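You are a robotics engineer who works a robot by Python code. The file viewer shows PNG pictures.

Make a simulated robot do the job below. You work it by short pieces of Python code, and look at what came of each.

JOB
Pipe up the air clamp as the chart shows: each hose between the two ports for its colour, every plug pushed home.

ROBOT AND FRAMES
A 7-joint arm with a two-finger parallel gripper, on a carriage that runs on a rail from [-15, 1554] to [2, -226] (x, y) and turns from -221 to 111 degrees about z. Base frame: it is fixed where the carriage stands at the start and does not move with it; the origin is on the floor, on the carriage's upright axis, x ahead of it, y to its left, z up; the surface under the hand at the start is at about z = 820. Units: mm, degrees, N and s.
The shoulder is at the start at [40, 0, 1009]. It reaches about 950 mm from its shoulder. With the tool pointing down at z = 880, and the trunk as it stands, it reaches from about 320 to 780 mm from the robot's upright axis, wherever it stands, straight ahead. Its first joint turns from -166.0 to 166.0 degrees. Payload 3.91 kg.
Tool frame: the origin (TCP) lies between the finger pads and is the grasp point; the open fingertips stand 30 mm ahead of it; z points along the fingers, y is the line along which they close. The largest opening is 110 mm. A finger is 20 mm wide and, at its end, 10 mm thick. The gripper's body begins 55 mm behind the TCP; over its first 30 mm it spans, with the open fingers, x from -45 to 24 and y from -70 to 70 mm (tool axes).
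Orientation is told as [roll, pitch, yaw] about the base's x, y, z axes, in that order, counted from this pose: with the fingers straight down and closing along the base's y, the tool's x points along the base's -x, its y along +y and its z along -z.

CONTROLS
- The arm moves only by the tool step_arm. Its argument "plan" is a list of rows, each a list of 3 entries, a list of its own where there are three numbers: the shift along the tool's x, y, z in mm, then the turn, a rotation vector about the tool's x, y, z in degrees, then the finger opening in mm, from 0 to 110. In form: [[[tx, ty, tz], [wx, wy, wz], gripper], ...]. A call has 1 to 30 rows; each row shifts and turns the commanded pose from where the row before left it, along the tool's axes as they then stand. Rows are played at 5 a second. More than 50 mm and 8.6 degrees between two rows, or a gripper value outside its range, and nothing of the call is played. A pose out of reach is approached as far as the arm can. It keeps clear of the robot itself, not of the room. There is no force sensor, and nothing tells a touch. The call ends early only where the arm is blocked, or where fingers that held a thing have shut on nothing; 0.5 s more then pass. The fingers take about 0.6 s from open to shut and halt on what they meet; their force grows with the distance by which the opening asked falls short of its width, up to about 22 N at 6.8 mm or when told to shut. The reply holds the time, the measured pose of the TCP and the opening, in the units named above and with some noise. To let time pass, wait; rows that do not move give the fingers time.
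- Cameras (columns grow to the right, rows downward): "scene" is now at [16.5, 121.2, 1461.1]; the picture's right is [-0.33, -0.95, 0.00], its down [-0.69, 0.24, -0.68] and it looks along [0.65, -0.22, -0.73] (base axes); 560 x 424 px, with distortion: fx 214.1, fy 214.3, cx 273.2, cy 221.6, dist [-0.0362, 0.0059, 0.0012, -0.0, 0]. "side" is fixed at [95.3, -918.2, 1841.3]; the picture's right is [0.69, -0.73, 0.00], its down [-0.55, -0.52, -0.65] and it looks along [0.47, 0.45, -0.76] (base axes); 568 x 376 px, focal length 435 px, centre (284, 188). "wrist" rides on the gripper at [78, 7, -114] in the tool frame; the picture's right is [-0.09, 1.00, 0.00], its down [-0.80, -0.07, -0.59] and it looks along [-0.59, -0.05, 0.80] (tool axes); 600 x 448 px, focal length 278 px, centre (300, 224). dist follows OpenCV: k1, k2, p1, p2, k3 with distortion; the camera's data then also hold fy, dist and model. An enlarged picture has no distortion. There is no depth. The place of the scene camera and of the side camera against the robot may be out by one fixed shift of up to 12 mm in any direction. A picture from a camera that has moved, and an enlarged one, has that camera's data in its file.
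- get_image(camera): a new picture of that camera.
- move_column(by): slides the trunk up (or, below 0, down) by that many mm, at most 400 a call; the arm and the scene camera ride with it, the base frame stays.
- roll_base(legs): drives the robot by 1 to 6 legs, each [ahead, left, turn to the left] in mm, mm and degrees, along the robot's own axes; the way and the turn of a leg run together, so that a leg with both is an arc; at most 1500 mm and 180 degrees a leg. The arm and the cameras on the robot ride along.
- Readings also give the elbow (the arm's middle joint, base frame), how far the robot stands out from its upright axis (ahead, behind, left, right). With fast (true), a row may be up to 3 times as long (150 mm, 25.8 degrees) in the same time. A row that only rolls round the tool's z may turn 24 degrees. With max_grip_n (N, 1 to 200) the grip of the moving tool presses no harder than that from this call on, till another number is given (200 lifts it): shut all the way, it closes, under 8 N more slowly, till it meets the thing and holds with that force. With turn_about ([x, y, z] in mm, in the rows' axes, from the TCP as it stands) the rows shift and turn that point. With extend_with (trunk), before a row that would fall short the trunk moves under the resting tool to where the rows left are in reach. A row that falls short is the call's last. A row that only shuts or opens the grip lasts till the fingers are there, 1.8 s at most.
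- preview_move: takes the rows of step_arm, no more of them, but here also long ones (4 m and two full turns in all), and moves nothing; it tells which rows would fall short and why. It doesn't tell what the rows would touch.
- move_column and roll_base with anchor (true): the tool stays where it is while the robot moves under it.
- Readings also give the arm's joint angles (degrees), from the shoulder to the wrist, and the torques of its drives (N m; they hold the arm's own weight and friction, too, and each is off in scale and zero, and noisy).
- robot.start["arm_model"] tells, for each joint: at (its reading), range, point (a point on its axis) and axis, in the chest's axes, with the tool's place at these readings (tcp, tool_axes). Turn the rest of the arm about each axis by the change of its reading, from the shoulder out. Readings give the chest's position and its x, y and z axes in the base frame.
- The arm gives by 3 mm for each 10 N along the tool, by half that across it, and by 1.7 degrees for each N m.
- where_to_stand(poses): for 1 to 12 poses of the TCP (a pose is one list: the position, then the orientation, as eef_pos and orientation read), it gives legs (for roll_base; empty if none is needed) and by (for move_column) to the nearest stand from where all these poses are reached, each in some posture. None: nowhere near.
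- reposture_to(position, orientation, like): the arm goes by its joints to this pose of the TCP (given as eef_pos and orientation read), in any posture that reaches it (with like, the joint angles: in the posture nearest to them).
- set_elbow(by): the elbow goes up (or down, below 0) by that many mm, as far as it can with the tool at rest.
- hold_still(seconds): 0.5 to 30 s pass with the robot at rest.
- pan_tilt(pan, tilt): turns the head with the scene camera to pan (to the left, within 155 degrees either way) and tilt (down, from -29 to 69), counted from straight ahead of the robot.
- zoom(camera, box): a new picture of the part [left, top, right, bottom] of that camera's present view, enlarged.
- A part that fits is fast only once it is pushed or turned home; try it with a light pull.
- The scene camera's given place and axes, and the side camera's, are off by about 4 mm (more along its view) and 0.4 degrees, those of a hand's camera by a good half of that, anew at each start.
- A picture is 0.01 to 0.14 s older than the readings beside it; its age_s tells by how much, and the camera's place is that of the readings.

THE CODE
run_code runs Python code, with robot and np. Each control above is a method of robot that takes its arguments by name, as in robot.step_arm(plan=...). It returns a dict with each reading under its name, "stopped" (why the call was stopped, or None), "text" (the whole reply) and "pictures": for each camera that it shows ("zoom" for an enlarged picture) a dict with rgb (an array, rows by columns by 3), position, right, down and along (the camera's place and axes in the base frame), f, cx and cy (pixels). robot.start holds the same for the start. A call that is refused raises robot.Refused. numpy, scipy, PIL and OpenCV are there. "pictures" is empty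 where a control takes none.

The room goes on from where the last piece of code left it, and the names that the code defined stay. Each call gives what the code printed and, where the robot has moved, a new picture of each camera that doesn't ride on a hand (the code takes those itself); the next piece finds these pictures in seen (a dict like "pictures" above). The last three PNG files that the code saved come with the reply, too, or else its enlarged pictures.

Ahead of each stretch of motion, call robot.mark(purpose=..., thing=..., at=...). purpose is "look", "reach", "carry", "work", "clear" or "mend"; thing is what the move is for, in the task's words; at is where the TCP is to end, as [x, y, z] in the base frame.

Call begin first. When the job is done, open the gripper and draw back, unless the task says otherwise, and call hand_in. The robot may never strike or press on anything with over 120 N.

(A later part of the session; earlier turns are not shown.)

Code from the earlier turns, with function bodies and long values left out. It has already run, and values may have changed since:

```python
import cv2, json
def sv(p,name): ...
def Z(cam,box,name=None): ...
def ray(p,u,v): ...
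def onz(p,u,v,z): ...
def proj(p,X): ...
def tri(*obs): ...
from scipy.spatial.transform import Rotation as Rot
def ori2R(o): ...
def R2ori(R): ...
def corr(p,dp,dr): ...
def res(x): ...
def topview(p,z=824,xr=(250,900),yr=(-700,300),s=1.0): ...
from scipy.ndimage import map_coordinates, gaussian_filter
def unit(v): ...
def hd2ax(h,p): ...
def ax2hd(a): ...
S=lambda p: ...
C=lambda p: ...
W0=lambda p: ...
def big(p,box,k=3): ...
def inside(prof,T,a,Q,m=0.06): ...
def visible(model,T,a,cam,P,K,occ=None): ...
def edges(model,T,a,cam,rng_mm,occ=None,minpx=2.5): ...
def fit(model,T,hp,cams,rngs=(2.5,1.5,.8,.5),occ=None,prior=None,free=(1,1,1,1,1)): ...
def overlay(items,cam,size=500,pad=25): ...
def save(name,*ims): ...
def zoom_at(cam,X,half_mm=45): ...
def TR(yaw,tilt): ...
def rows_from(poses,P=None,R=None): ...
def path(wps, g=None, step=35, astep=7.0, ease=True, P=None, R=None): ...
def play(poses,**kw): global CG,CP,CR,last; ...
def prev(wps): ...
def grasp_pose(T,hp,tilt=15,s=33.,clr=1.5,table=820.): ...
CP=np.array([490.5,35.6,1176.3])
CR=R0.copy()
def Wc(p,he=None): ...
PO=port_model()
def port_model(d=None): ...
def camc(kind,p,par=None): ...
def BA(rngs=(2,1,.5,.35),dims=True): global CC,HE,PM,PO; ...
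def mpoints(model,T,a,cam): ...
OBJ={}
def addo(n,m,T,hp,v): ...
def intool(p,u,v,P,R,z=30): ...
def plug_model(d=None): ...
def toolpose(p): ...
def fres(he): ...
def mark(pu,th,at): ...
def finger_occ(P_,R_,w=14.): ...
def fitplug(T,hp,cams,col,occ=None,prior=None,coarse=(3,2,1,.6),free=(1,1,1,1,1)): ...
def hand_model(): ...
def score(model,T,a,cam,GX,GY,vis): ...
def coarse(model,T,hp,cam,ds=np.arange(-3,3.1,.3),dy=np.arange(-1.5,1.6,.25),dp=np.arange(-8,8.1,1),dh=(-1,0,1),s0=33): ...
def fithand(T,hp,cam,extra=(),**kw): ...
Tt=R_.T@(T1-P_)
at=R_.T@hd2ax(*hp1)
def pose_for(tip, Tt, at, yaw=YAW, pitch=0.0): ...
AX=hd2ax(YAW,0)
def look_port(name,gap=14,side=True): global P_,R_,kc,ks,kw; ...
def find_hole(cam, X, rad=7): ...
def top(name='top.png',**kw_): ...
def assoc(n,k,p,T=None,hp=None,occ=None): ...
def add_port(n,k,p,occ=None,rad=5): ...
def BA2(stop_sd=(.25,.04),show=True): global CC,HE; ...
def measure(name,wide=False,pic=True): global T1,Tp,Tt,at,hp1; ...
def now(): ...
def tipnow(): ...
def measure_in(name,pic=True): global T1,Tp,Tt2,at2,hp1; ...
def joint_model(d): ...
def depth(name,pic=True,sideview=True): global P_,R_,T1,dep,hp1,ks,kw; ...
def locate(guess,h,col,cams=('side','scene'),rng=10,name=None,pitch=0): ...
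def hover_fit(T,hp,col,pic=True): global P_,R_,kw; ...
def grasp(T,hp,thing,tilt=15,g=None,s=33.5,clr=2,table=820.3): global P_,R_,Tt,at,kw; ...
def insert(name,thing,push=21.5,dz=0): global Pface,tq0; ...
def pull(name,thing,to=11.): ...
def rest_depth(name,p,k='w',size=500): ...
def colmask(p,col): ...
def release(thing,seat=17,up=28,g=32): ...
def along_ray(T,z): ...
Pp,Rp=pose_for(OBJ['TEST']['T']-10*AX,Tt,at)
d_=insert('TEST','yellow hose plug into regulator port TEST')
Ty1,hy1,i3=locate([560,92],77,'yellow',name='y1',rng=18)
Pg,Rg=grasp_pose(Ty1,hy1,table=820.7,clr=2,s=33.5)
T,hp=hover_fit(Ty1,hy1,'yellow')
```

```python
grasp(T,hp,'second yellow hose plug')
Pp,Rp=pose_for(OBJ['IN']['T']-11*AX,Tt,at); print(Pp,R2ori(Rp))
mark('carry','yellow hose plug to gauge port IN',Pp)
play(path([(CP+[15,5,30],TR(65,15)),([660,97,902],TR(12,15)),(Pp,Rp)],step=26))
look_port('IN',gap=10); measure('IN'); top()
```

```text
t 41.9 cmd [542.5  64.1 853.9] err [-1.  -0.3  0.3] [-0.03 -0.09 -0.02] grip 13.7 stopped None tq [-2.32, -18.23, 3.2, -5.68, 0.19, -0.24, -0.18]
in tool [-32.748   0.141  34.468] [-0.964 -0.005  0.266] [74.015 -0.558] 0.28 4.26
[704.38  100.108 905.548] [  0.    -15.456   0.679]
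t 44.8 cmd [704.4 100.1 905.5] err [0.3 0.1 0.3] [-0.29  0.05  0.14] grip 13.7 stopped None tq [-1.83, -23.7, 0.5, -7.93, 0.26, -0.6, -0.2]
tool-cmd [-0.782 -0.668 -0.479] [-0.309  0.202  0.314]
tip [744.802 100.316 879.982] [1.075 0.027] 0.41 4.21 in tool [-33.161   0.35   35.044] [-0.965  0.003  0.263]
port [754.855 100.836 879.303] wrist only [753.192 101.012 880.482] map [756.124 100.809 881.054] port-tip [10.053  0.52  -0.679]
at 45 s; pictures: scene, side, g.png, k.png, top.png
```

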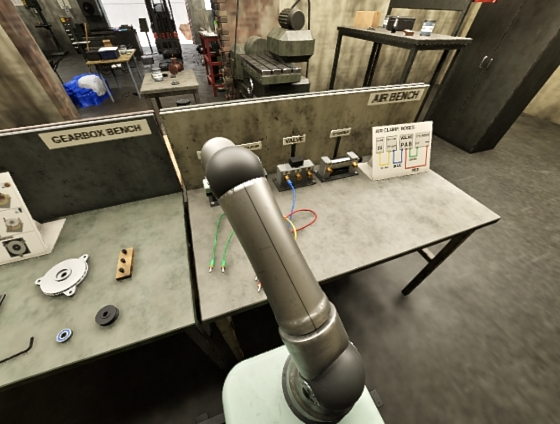

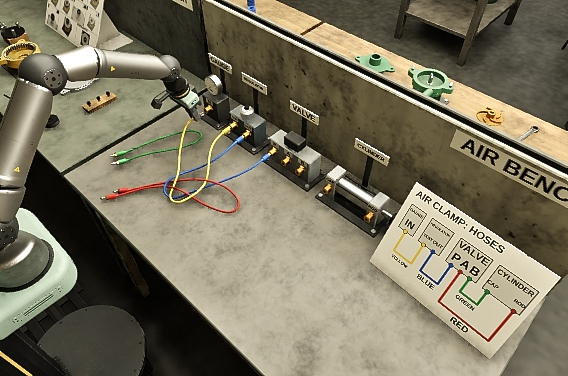

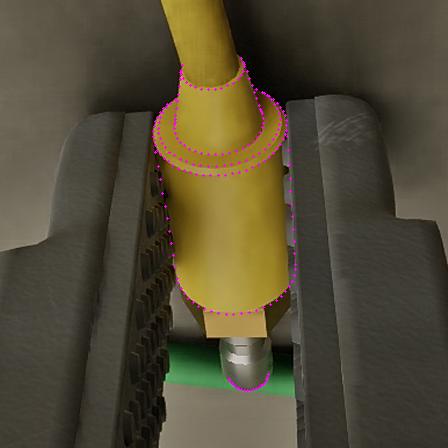

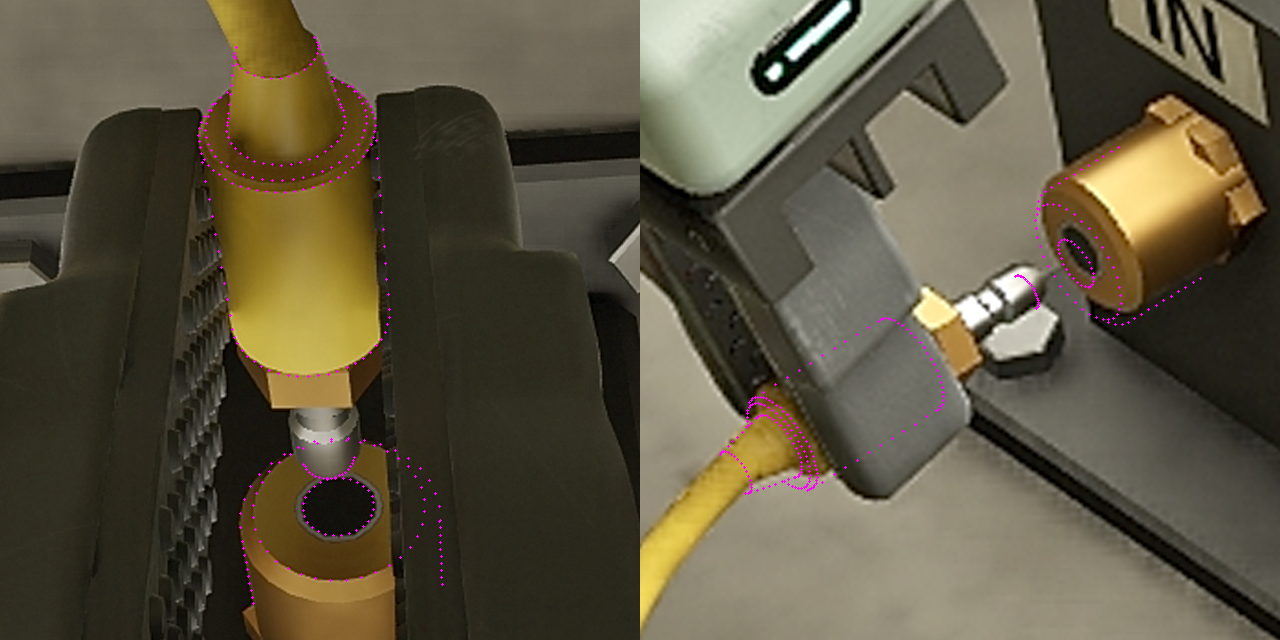

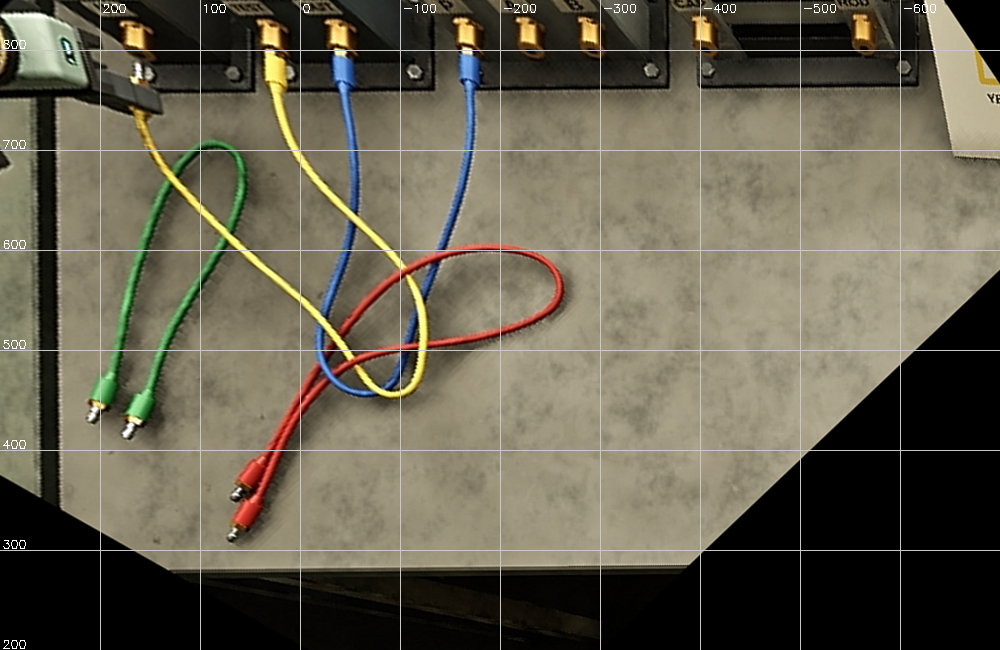

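```python
d_=insert('IN','yellow hose plug into gauge port IN',dz=.2)
if d_>15.1: pull('IN','light pull on yellow hose plug in port IN',to=12)
top(yr=(-400,300),s=1.4)
t1=zoom_at('side',np.array([520,-70,835.]),120); sv(t1,'t1.png')
```

```text
t 46.2 cmd [722.4 100.7 905.1] err [-0.4 -0.5  0.6] [ 0.19  0.16 -0.03] grip 13.7 stopped None tq [-1.59, -23.82, -0.07, -9.55, 0.17, -1.32, -0.09]
force 3.3
t 47.1 cmd [735.9 100.8 905.1] err [-5.4 -0.1  0.8] [-0.01  0.76 -0.08] grip 13.7 stopped None tq [-0.74, -25.2, -0.62, -14.2, 0.27, -3.99, -0.17]
force 15.4
depth 15.6 plug [ 0.771 -1.267] slip [ 0.31  0.02 -0.26] tool-cmd [-5.7  0.4  1.3] fit 0.41
t 47.8 cmd [726.4 100.7 905.1] err [ 2.9  0.7 -0.5] [ 0.01 -0.64  0.02] grip 13.7 stopped None tq [-3.83, -24.18, 1.44, -5.26, 0.16, 1.51, -0.15]
force -9.6
depth 15.0 plug [0.712 0.184] slip [ 0.22  0.   -0.1 ] tool-cmd [2.9 0.6 0.3] fit 0.46
at 48 s; pictures: scene, side, k.png, top.png, t1.png
```

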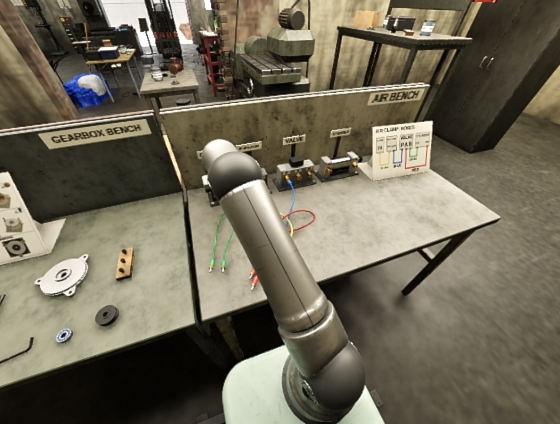

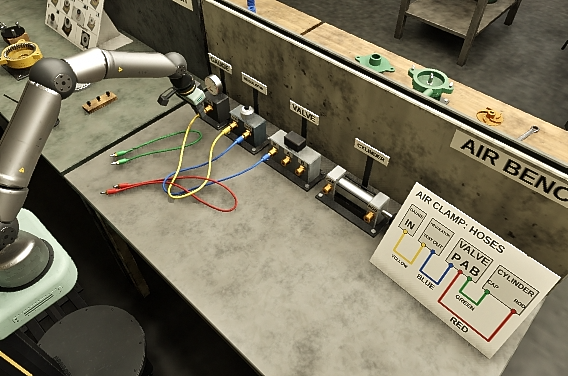

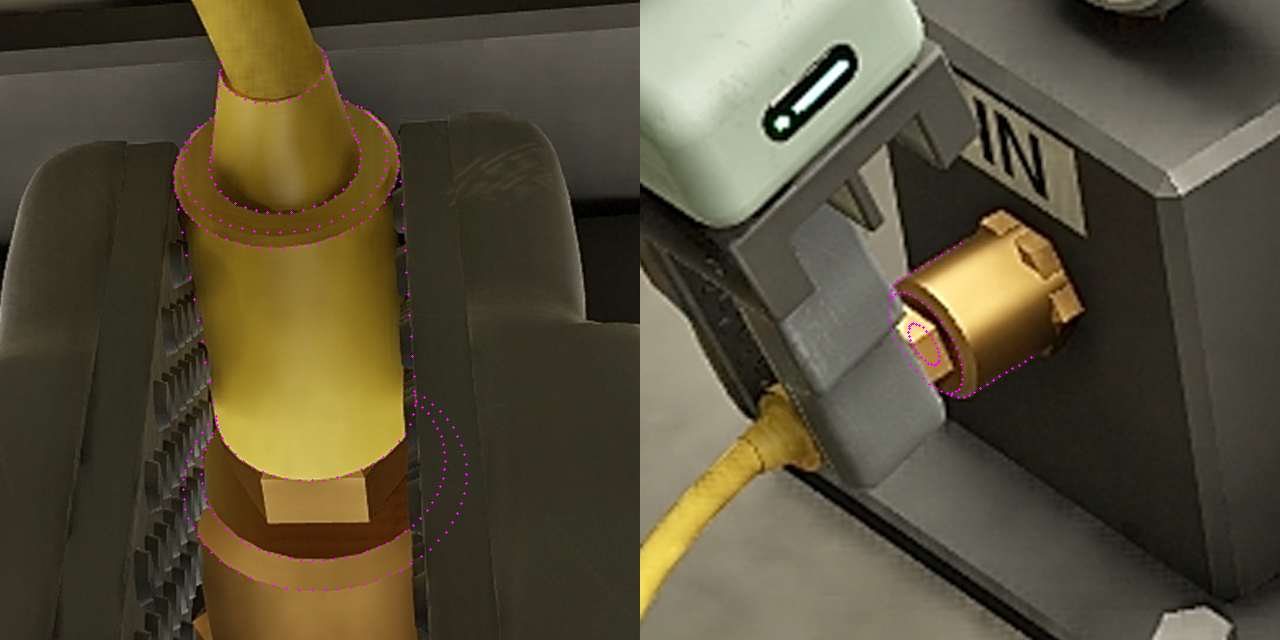

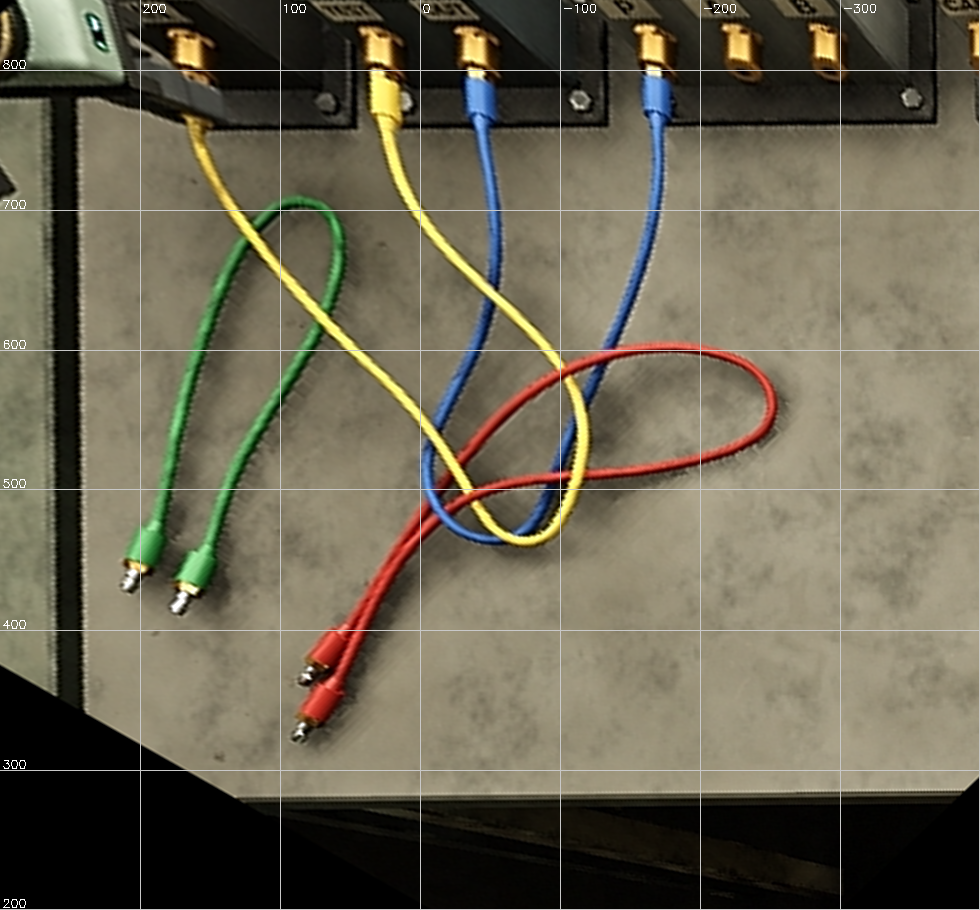

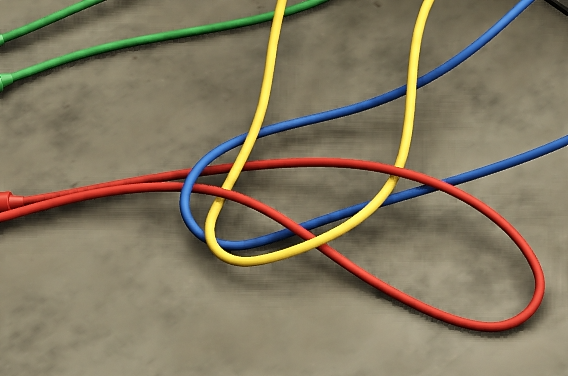

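```python
a1=zoom_at('side',np.array([555,-225,828.]),60); a2=zoom_at('scene',np.array([555,-225,828.]),60)
from scipy.ndimage import distance_transform_edt
def sdist(c,col):
    m=colmask(c,col)['rgb'][...,0]>120; m=cv2.morphologyEx(m.astype(np.uint8),cv2.MORPH_CLOSE,np.ones((7,7),np.uint8))>0
    return gaussian_filter(distance_transform_edt(m)-distance_transform_edt(~m),1.2)
def carve(cams,col,lo,hi,st=1.):
    G=np.stack(np.meshgrid(*[np.arange(a,b+.01,st) for a,b in zip(lo,hi)],indexing='ij'),-1); V=[]
    for c in cams:
        uv=proj(c,G)-.5; sc=c['f']/((G.reshape(-1,3).mean(0)-c['position'])@c['along'])
        V.append(map_coordinates(sdist(c,col),[uv[...,1],uv[...,0]],order=1,cval=-50)/sc)
    return G,np.sum(V,0)
G,V=carve([S(a1),C(a2)],'red',[495,-280,818],[615,-170,860])
for ang in range(-90,91,15):
    d=np.array([np.sin(np.radians(ang)),-np.cos(np.radians(ang))]); rel=G[...,:2]-[555,-215]
    m=(np.abs(rel@[d[1],-d[0]])<.8)&(rel@d>0); i=np.argmax(np.where(m,V,-99)); print(ang,G.reshape(-1,3)[i],V.ravel()[i].round(1))
sv(a1,'a1.png');sv(a2,'a2.png')
```

```text
-90 [ 514. -215.  844.] 5.1
-75 [ 527. -222.  827.] 5.2
-60 [ 533. -227.  821.] 5.1
-45 [ 536. -234.  822.] 5.2
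-30 [ 540. -242.  824.] 5.1
-15 [ 546. -248.  825.] 5.4
0 [ 555. -252.  825.] 5.2
15 [ 565. -253.  827.] 5.2
30 [ 575. -250.  829.] 4.8
45 [ 582. -243.  832.] 4.6
60 [ 587. -234.  835.] 4.5
75 [ 590. -224.  838.] 4.6
90 [ 591. -215.  841.] 4.4
at 48 s; pictures: a1.png, a2.png
```

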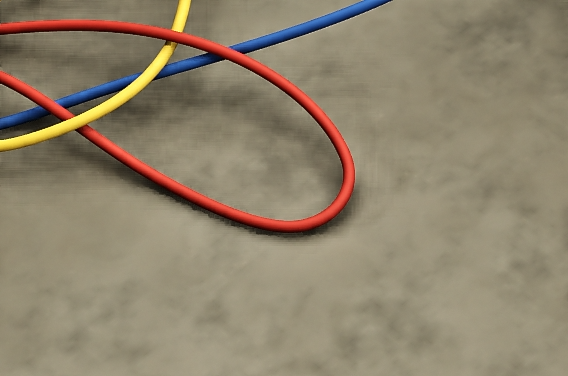

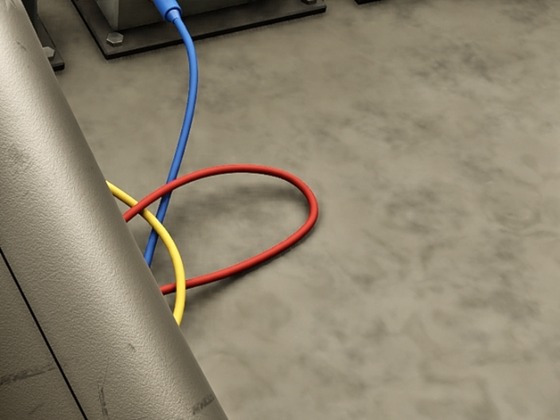

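```python
P0=Pface+17*AX; Pu=np.array([660,70,975.]); mark('clear','yellow hose plug in gauge port IN',Pu)
ps=[(P0,CR,0),(P0,CR,32),(P0-10*CR[:,2],CR,32),(P0-28*CR[:,2],CR,32)]
CG=32; ps+=path([(P0-50*CR[:,2]+[-8,-2,0],CR),(Pu,TR(0,10))],P=ps[-1][0],R=CR,step=28)
play(ps)
mark('reach','red hose at its bend',[562,-253,852.5])
r=robot.roll_base(legs=[[0,-222,0]]); print(r['text'])
Pn,Rn=now(); print(Pn,R2ori(Rn),Pn-CP)
```

```text
t 50.3 cmd [660.  70. 975.] err [-0.6 -0.2  0.5] [ 0.1  -0.1  -0.08] grip 31.8 stopped None tq [-1.76, -20.27, 0.0, -8.08, -0.03, -0.21, -0.19]
time_s: 52.1
eef_pos: [662.5, -157.2, 973.8]
orientation: [0.0, -10.0, -0.2]
gripper_width: 31.8
joint angles: [-16.8, 35.5, -15.3, 81.2, 9.8, 54.6, 0.1]
joint torques: [-2.01, -20.65, -0.17, -7.9, 0.05, -0.31, -0.21]
elbow: [287.4, -165.8, 1297.4]
trunk travel left (down, up): [-455.0, 135.0]
robot x, y, heading: [1.7, -221.9, -0.7]
stands out: [694.0, 209.0, 1990.0, 213.0]
chest position: [2.0, -225.4, 1008.8]
chest axes: [[1.0, -0.0031, 0.0001], [0.0031, 1.0, 0.0001], [-0.0001, -0.0001, 1.0]]
head pan, tilt: [-19.0, 46.9]
[ 660.371 -157.16   975.079] [ 0.117 -9.893 -0.191] [   0.371 -227.16     0.079]
at 52 s; pictures: scene, side
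```

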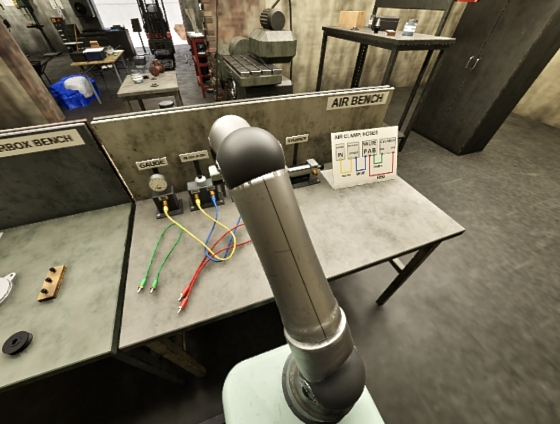

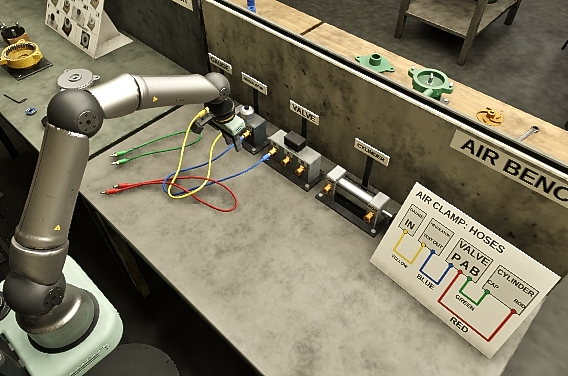

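```python
CP=np.array([661.6,-157.,974.2]); CR=Rot.from_euler('z',-.18,degrees=True).as_matrix()@CR; last=r
wf=robot.get_image(camera='wrist')['pictures']['wrist']; sv(wf,'wf.png')
for n in('A','B','CAP'):
    p=zoom_at('wrist',OBJ[n]['T'],30); X0=OBJ[n]['T']; v=unit(X0-Wc(p)['position'])
    Tp_,_,inf=fit(PO,find_hole(Wc(p),X0,5),[180.4,0],[Wc(p)],rngs=(.5,.4,.3,.2),free=(1,1,1,0,0),prior=lambda T_,a_:np.repeat((T_-X0)@v*.5,60)); print(n,Tp_-X0,inf['med'])
prev([([562,-253,900],TR(0,0)),([562,-253,852.5],TR(0,0)),([540,-500,875],TR(0,0)),([500,-740,870],TR(0,0)),([500,-760,853],TR(0,0))])
sv(Z('side',[0,270,170,376]),'disc.png')
```

```text
A [-0.627  0.258 -0.671] 0.04219443902542823
B [-0.664  0.14  -0.663] 0.23208842245410335
CAP [-0.579  0.127 -0.652] 0.07279397578069689
every row is in reach
at 52 s; pictures: scene, side, wf.png, disc.png
```

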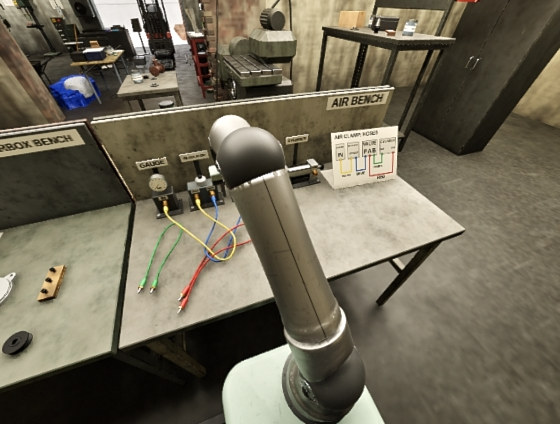

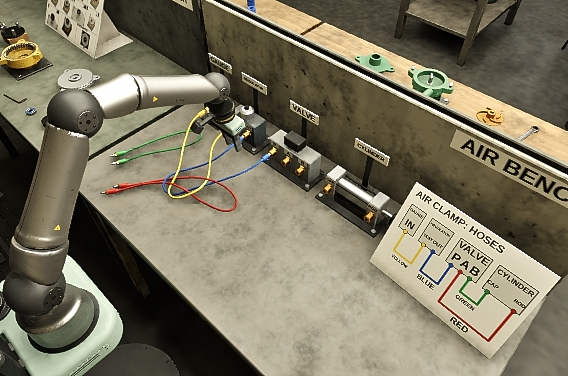

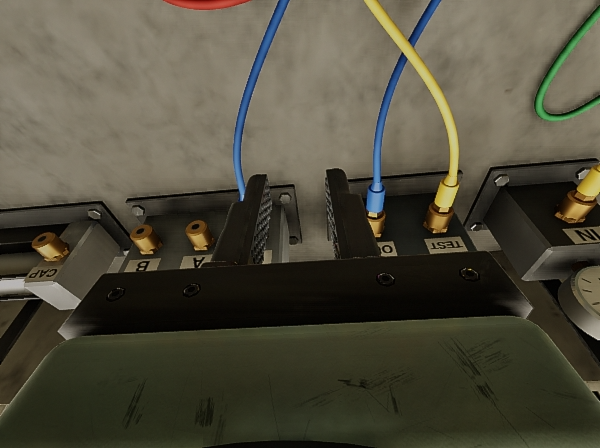

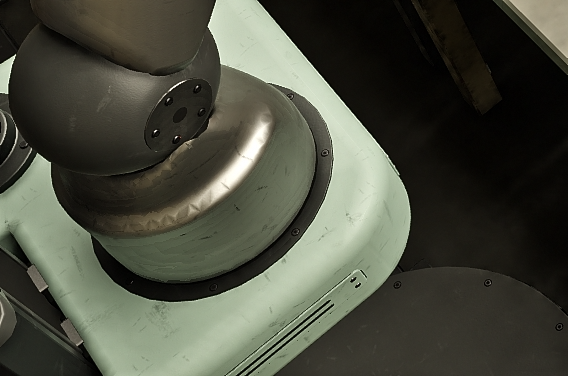

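```python
Pg=np.array([562,-252.5,852.]); Rg=TR(0,0)
mark('reach','red hose at its bend',Pg)
ps=path([(Pg+[6,6,50],Rg),(Pg+[0,0,20],Rg),(Pg,Rg)],step=28,g=28)
play(ps+[(Pg,Rg,28)])
play([(Pg,Rg,0)],max_grip_n=12)
kw=zoom_at('wrist',CP+[0,0,-25],50); sv(kw,'kw.png')
```

```text
t 54.7 cmd [ 562.  -252.5  852. ] err [ 0.1 -0.1  0.2] [-0.  -0.3 -0.1] grip 28.8 stopped None tq [-1.86, -19.8, 0.62, -6.11, 0.01, -0.05, -0.25]
t 56.6 cmd [ 562.  -252.5  852. ] err [0.3 0.2 0.3] [ 0.3  0.1 -0.3] grip 6.4 stopped None tq [-1.62, -19.07, 0.11, -5.98, 0.0, -0.1, -0.22]
at 57 s; pictures: scene, side, kw.png
```

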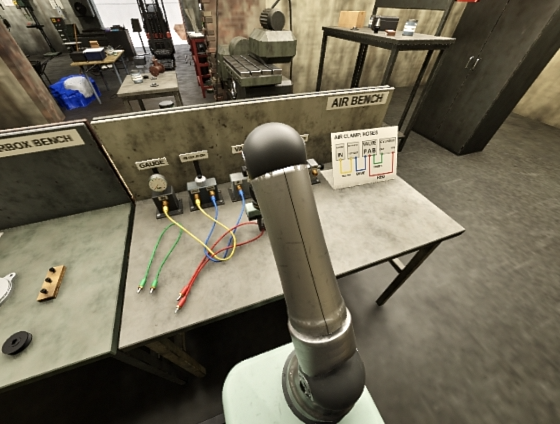

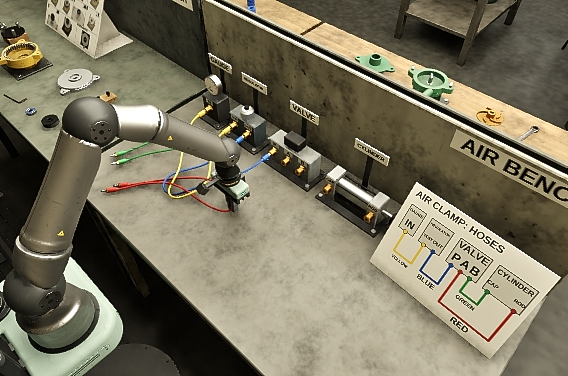

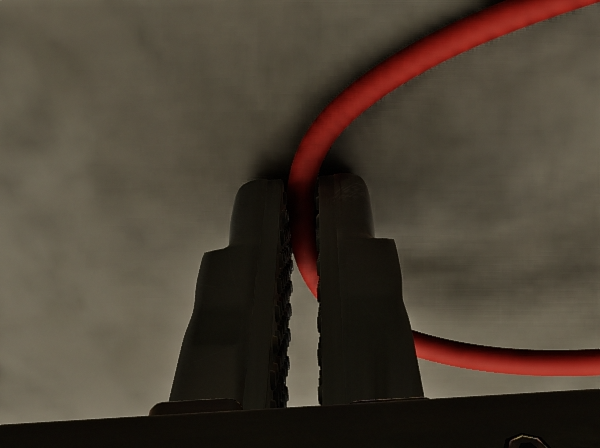

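```python
mark('work','draw the red hose out of the blue and yellow loops',[510,-740,855])
play(path([(CP+[0,-30,14],CR),([545,-472,872],CR)],step=22))
def pile(X=(520,-140,835),h=130):
    t1=zoom_at('side',np.array(X,float),h); t2=zoom_at('scene',np.array(X,float),h)
    save('t1.png',cv2.resize(np.asarray(t1['rgb']).astype(np.uint8),(852,564),interpolation=cv2.INTER_CUBIC),cv2.resize(np.asarray(t2['rgb']).astype(np.uint8),(752,564),interpolation=cv2.INTER_CUBIC))
pile()
```

```text
t 59.5 cmd [ 545. -472.  872.] err [-0.7  0.6 -0.6] [ 0.   0.2 -0.3] grip 6.9 stopped None tq [-0.71, -21.12, -1.73, -6.53, -0.64, -0.41, -0.27]
at 60 s; pictures: scene, side, t1.png
```

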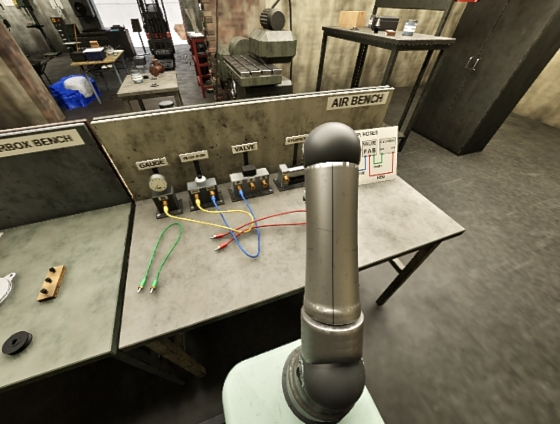

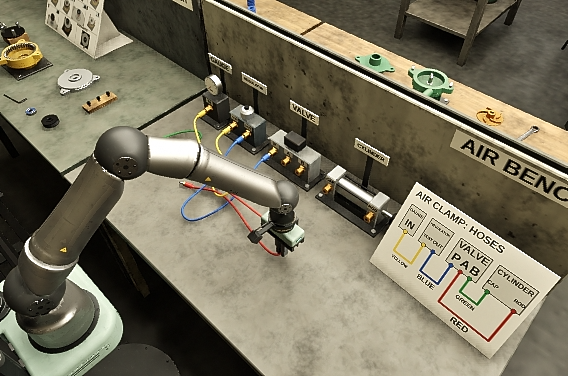

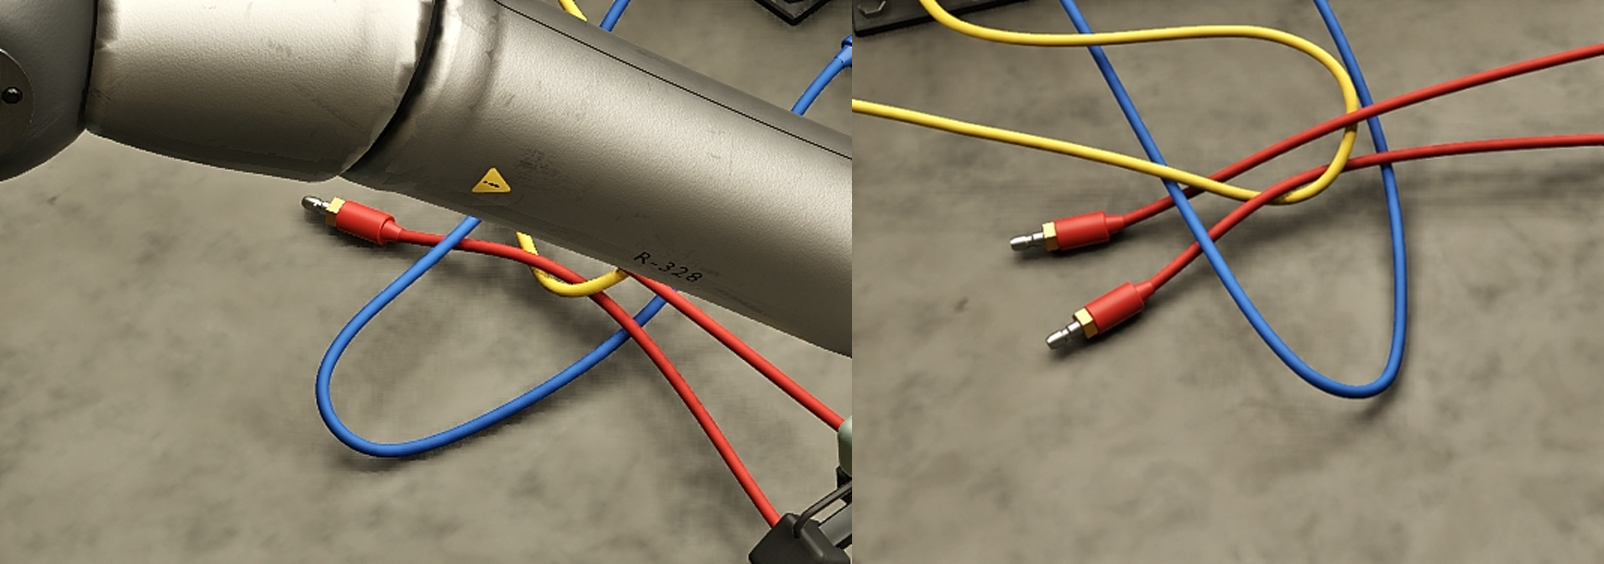

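```python
play(path([([535,-542,872],CR)],step=14))
pile((570,-160,835),140)
```

```text
t 61.5 cmd [ 535. -542.  872.] err [-0.5  2.7  0.7] [ 0.1  0.2 -0.3] grip 6.9 stopped None tq [0.96, -21.69, -2.87, -7.55, -0.89, -0.72, -0.34]
at 61 s; pictures: scene, side, t1.png
```

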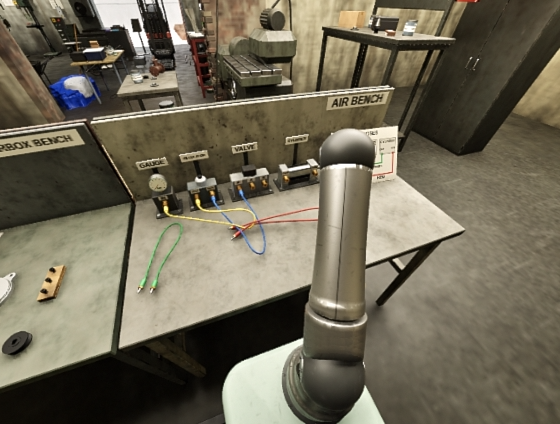

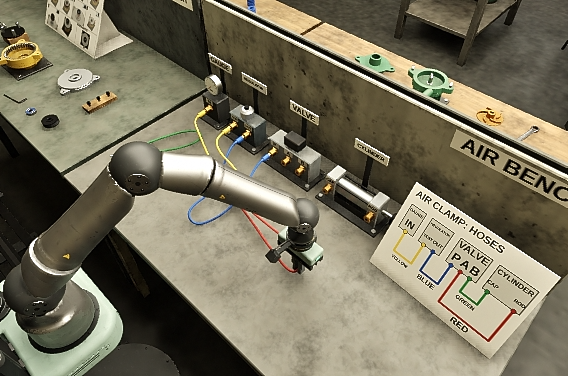

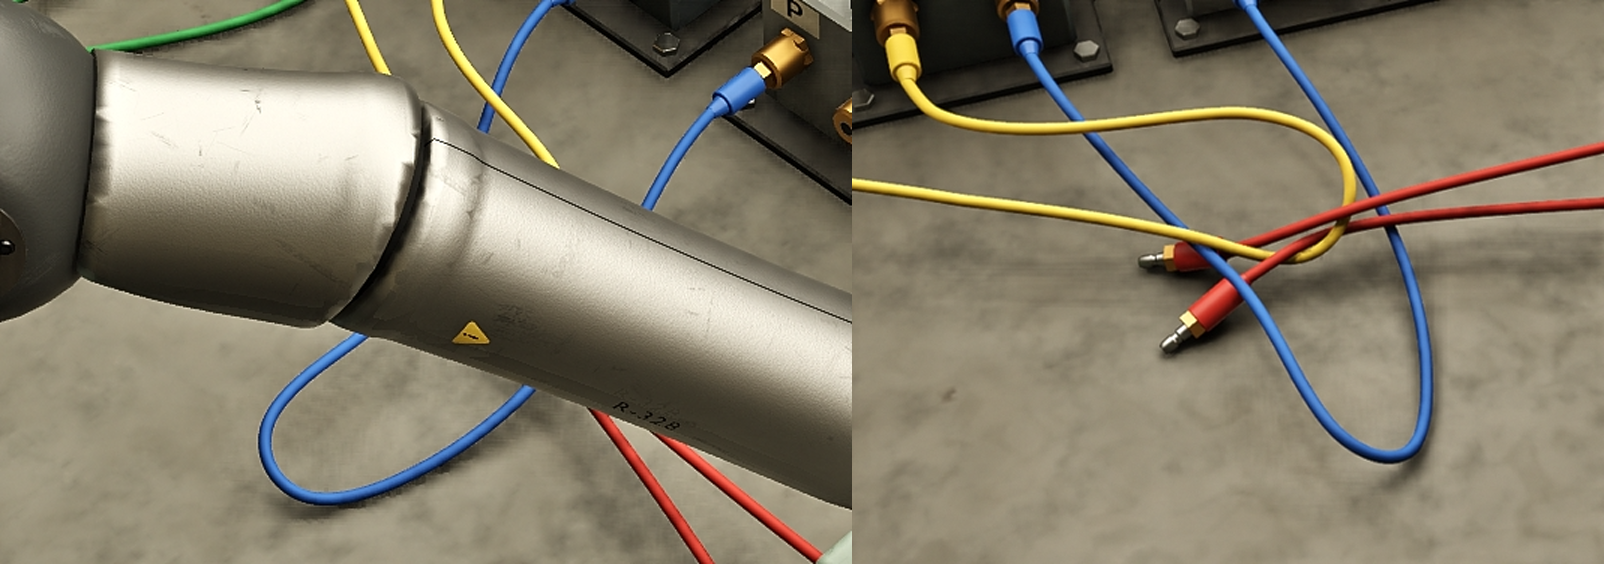

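```python
def drag():
    q=last['joint torques']; return float(np.hypot((q[4]-.02)/np.sin(np.radians(last['joint angles'][5])),q[5]+.08)/.23)
print(drag())
u=unit([-.14,-1,0])
for i in range(3):
    play([(CP+10*u,CR,0),(CP+20*u,CR,0)]); f=drag(); print('drag',round(f,1))
    if f>8: break
pile((590,-160,835),140)
```

```text
5.682080367462205
t 62.3 cmd [ 532.2 -561.8  872. ] err [0.6 2.8 0.5] [ 0.5  0.2 -0.4] grip 7.0 stopped None tq [2.08, -21.81, -4.49, -7.97, -1.29, -0.98, -0.25]
drag 8.0
at 62 s; pictures: scene, side, t1.png
```

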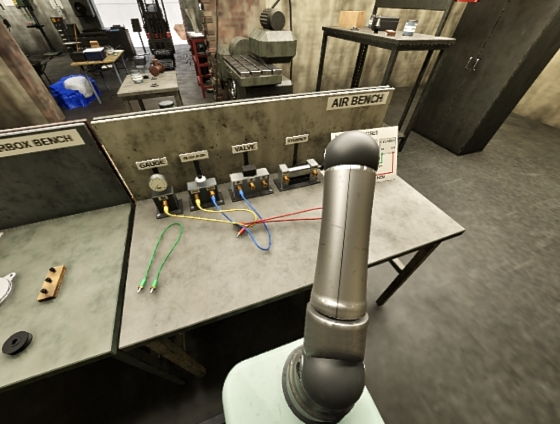

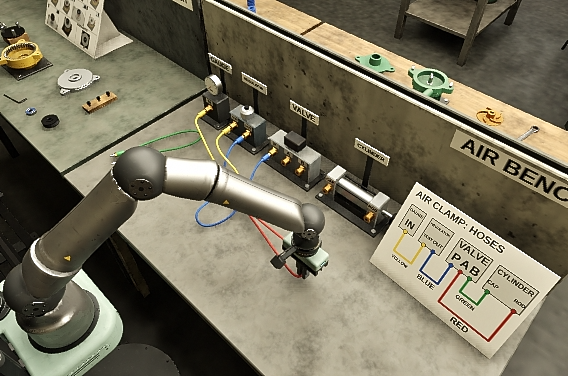

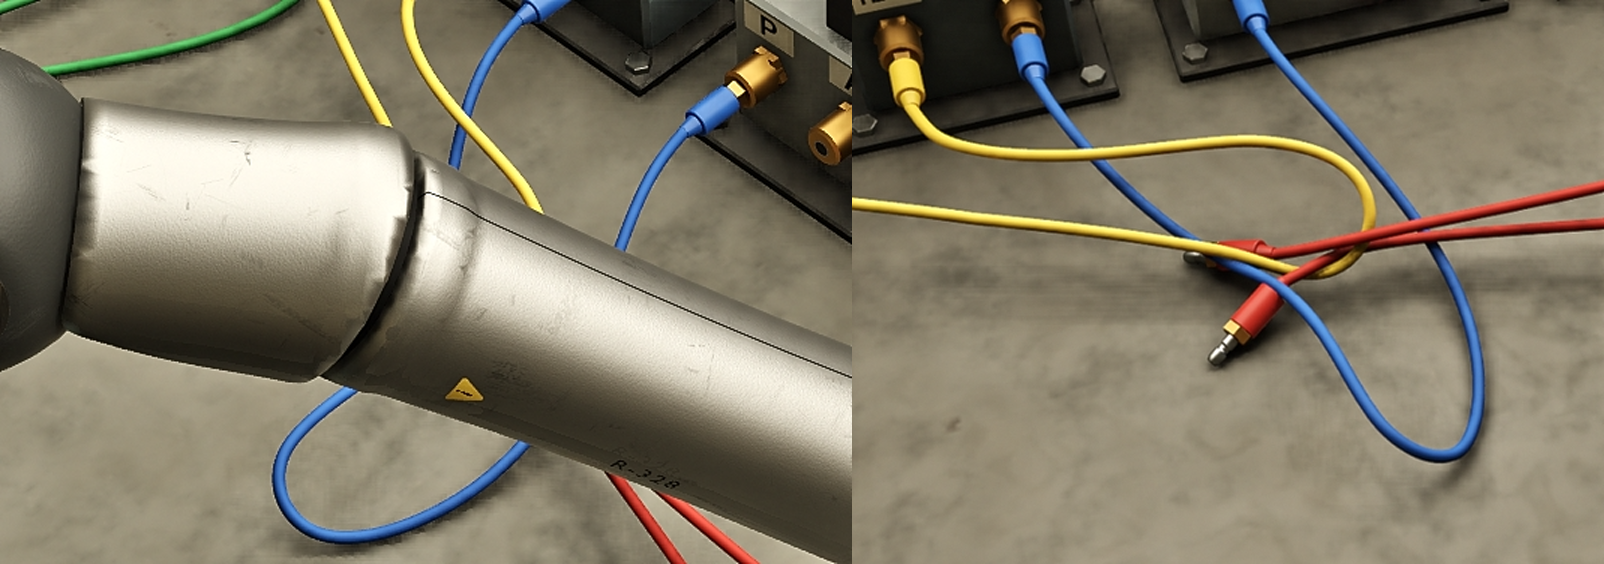

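```python
q1=Z('scene',[222,205,282,250],'q1.png'); q2=Z('scene',[155,180,245,245],'q2.png'); q3=Z('side',[190,95,280,165],'q3.png')
```

```text
at 64 s; pictures: q1.png, q2.png, q3.png
```

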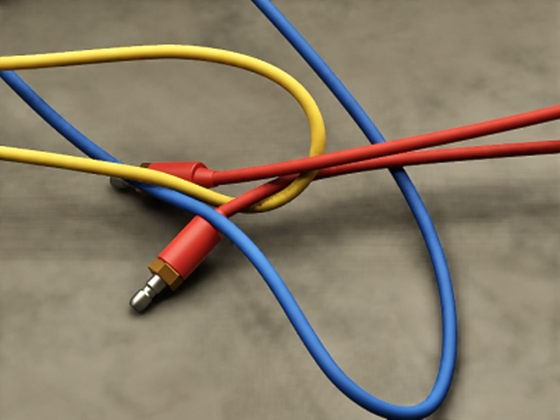

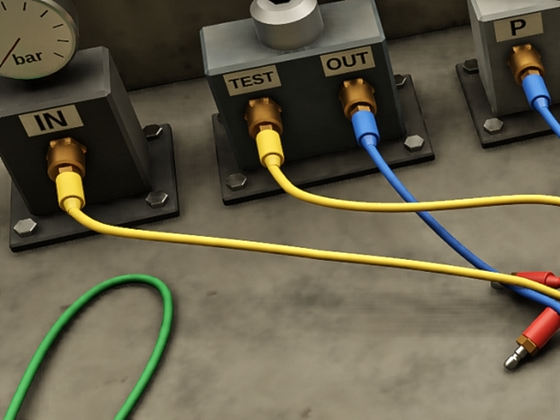

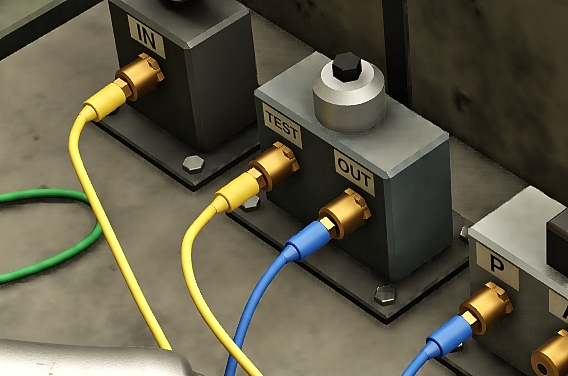

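```python
u=unit([.6,-1,.15])
for i in range(4):
    play([(CP+8*u,CR,0),(CP+16*u,CR,0)]); f=drag(); print('drag',round(f,1))
    if f>10 or f<4: break
q1=Z('scene',[222,205,282,250],'q1.png'); q2=Z('scene',[155,180,245,245],'q2.png')
```

```text
t 64.9 cmd [ 540.4 -575.4  874. ] err [0.6 2.2 1.3] [ 0.6  0.2 -0.4] grip 7.0 stopped None tq [2.32, -23.2, -3.64, -8.0, -1.25, -1.07, -0.36]
drag 7.9
t 65.9 cmd [ 548.6 -589.   876.1] err [-1.1 -0.5  0.1] [-0.2  0.3 -0.2] grip 6.4 stopped None tq [-1.35, -23.65, -0.55, -7.22, -0.17, -0.27, -0.2]
drag 1.3
at 66 s; pictures: scene, side, q1.png, q2.png
```

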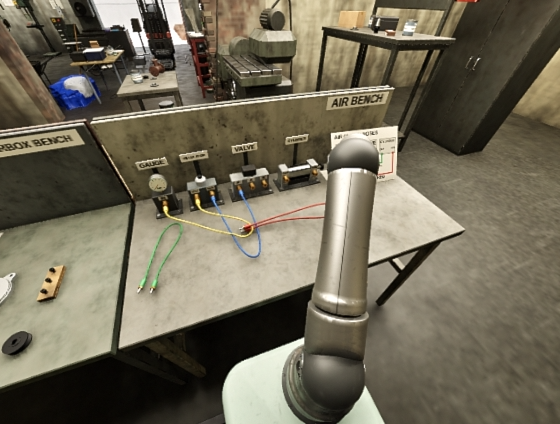

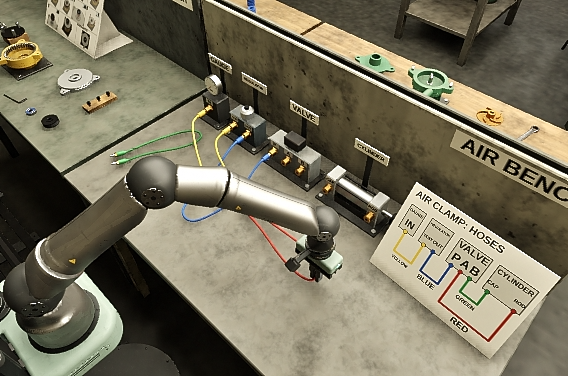

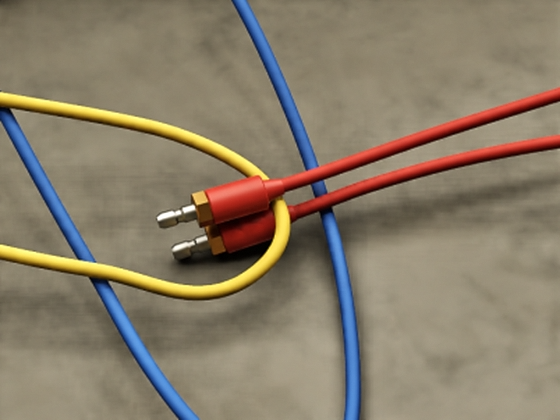

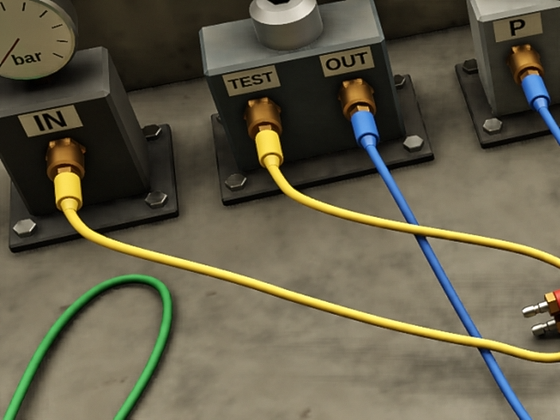

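```python
play(path([([540,-660,872],CR)],step=18)); f=drag(); print(f)
if f<4.5:
    play(path([([505,-758,853.5],CR)],step=22)); print(drag())
pile((560,-330,830),120); top(yr=(-800,300))
```

```text
t 67.5 cmd [ 540. -660.  872.] err [-0.3  0.2  0.7] [-0.1  0.2 -0.2] grip 6.4 stopped None tq [-1.46, -24.8, -0.35, -7.28, -0.19, -0.31, -0.2]
1.430511933958192
t 69.2 cmd [ 505.  -758.   853.5] err [-0.4  0.7 -0.5] [-0.2  0.2 -0.2] grip 6.3 stopped None tq [-1.82, -26.47, -0.12, -7.71, -0.09, -0.18, -0.2]
0.6701253341769929
at 69 s; pictures: scene, side, t1.png, top.png
```

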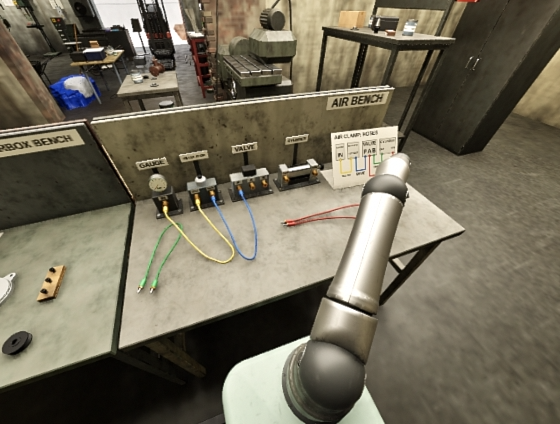

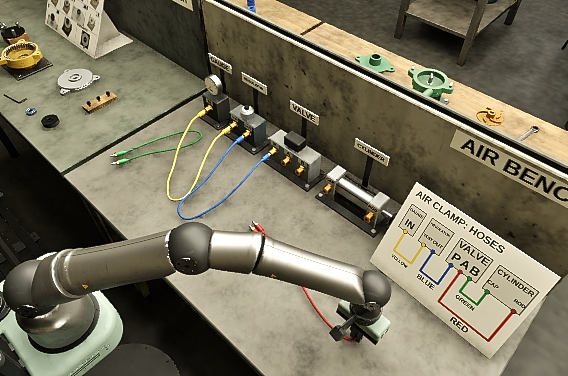

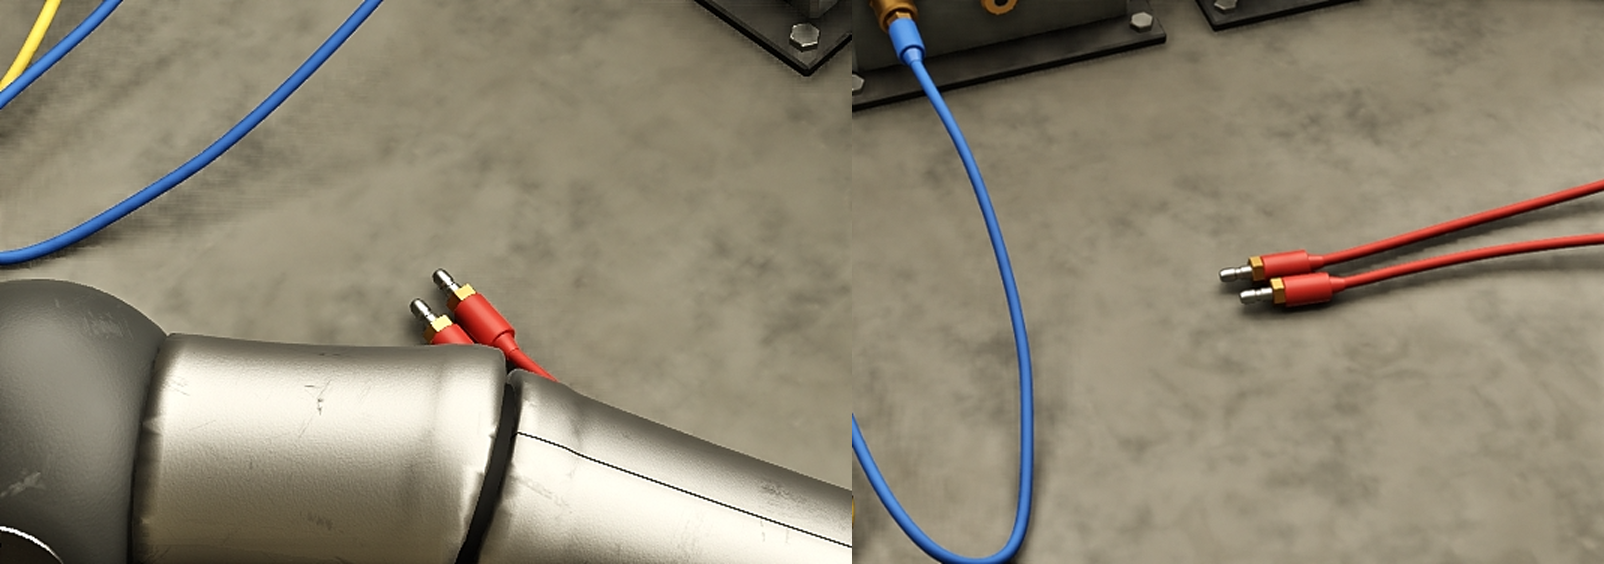

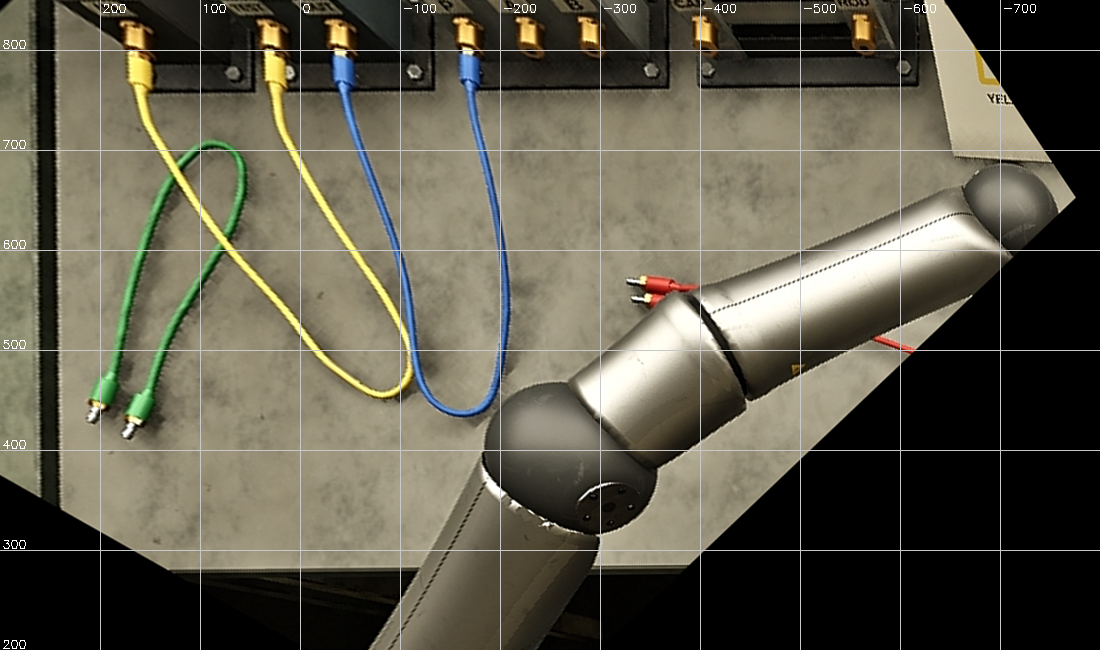

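```python
mark('carry','red hose, laid down with its plugs apart',[490,-772,853.5])
play(path([([490,-772,853.5],TR(60,0))],step=20,astep=8))
pile((560,-400,830),90)
```

```text
t 71.4 cmd [ 490.  -772.   853.5] err [ 0.1 -1.3  0.6] [ 0.17 -0.1  -0.4 ] grip 6.3 stopped None tq [-1.28, -26.68, 1.7, -7.48, -0.02, -0.24, -0.26]
at 71 s; pictures: scene, side, t1.png
```

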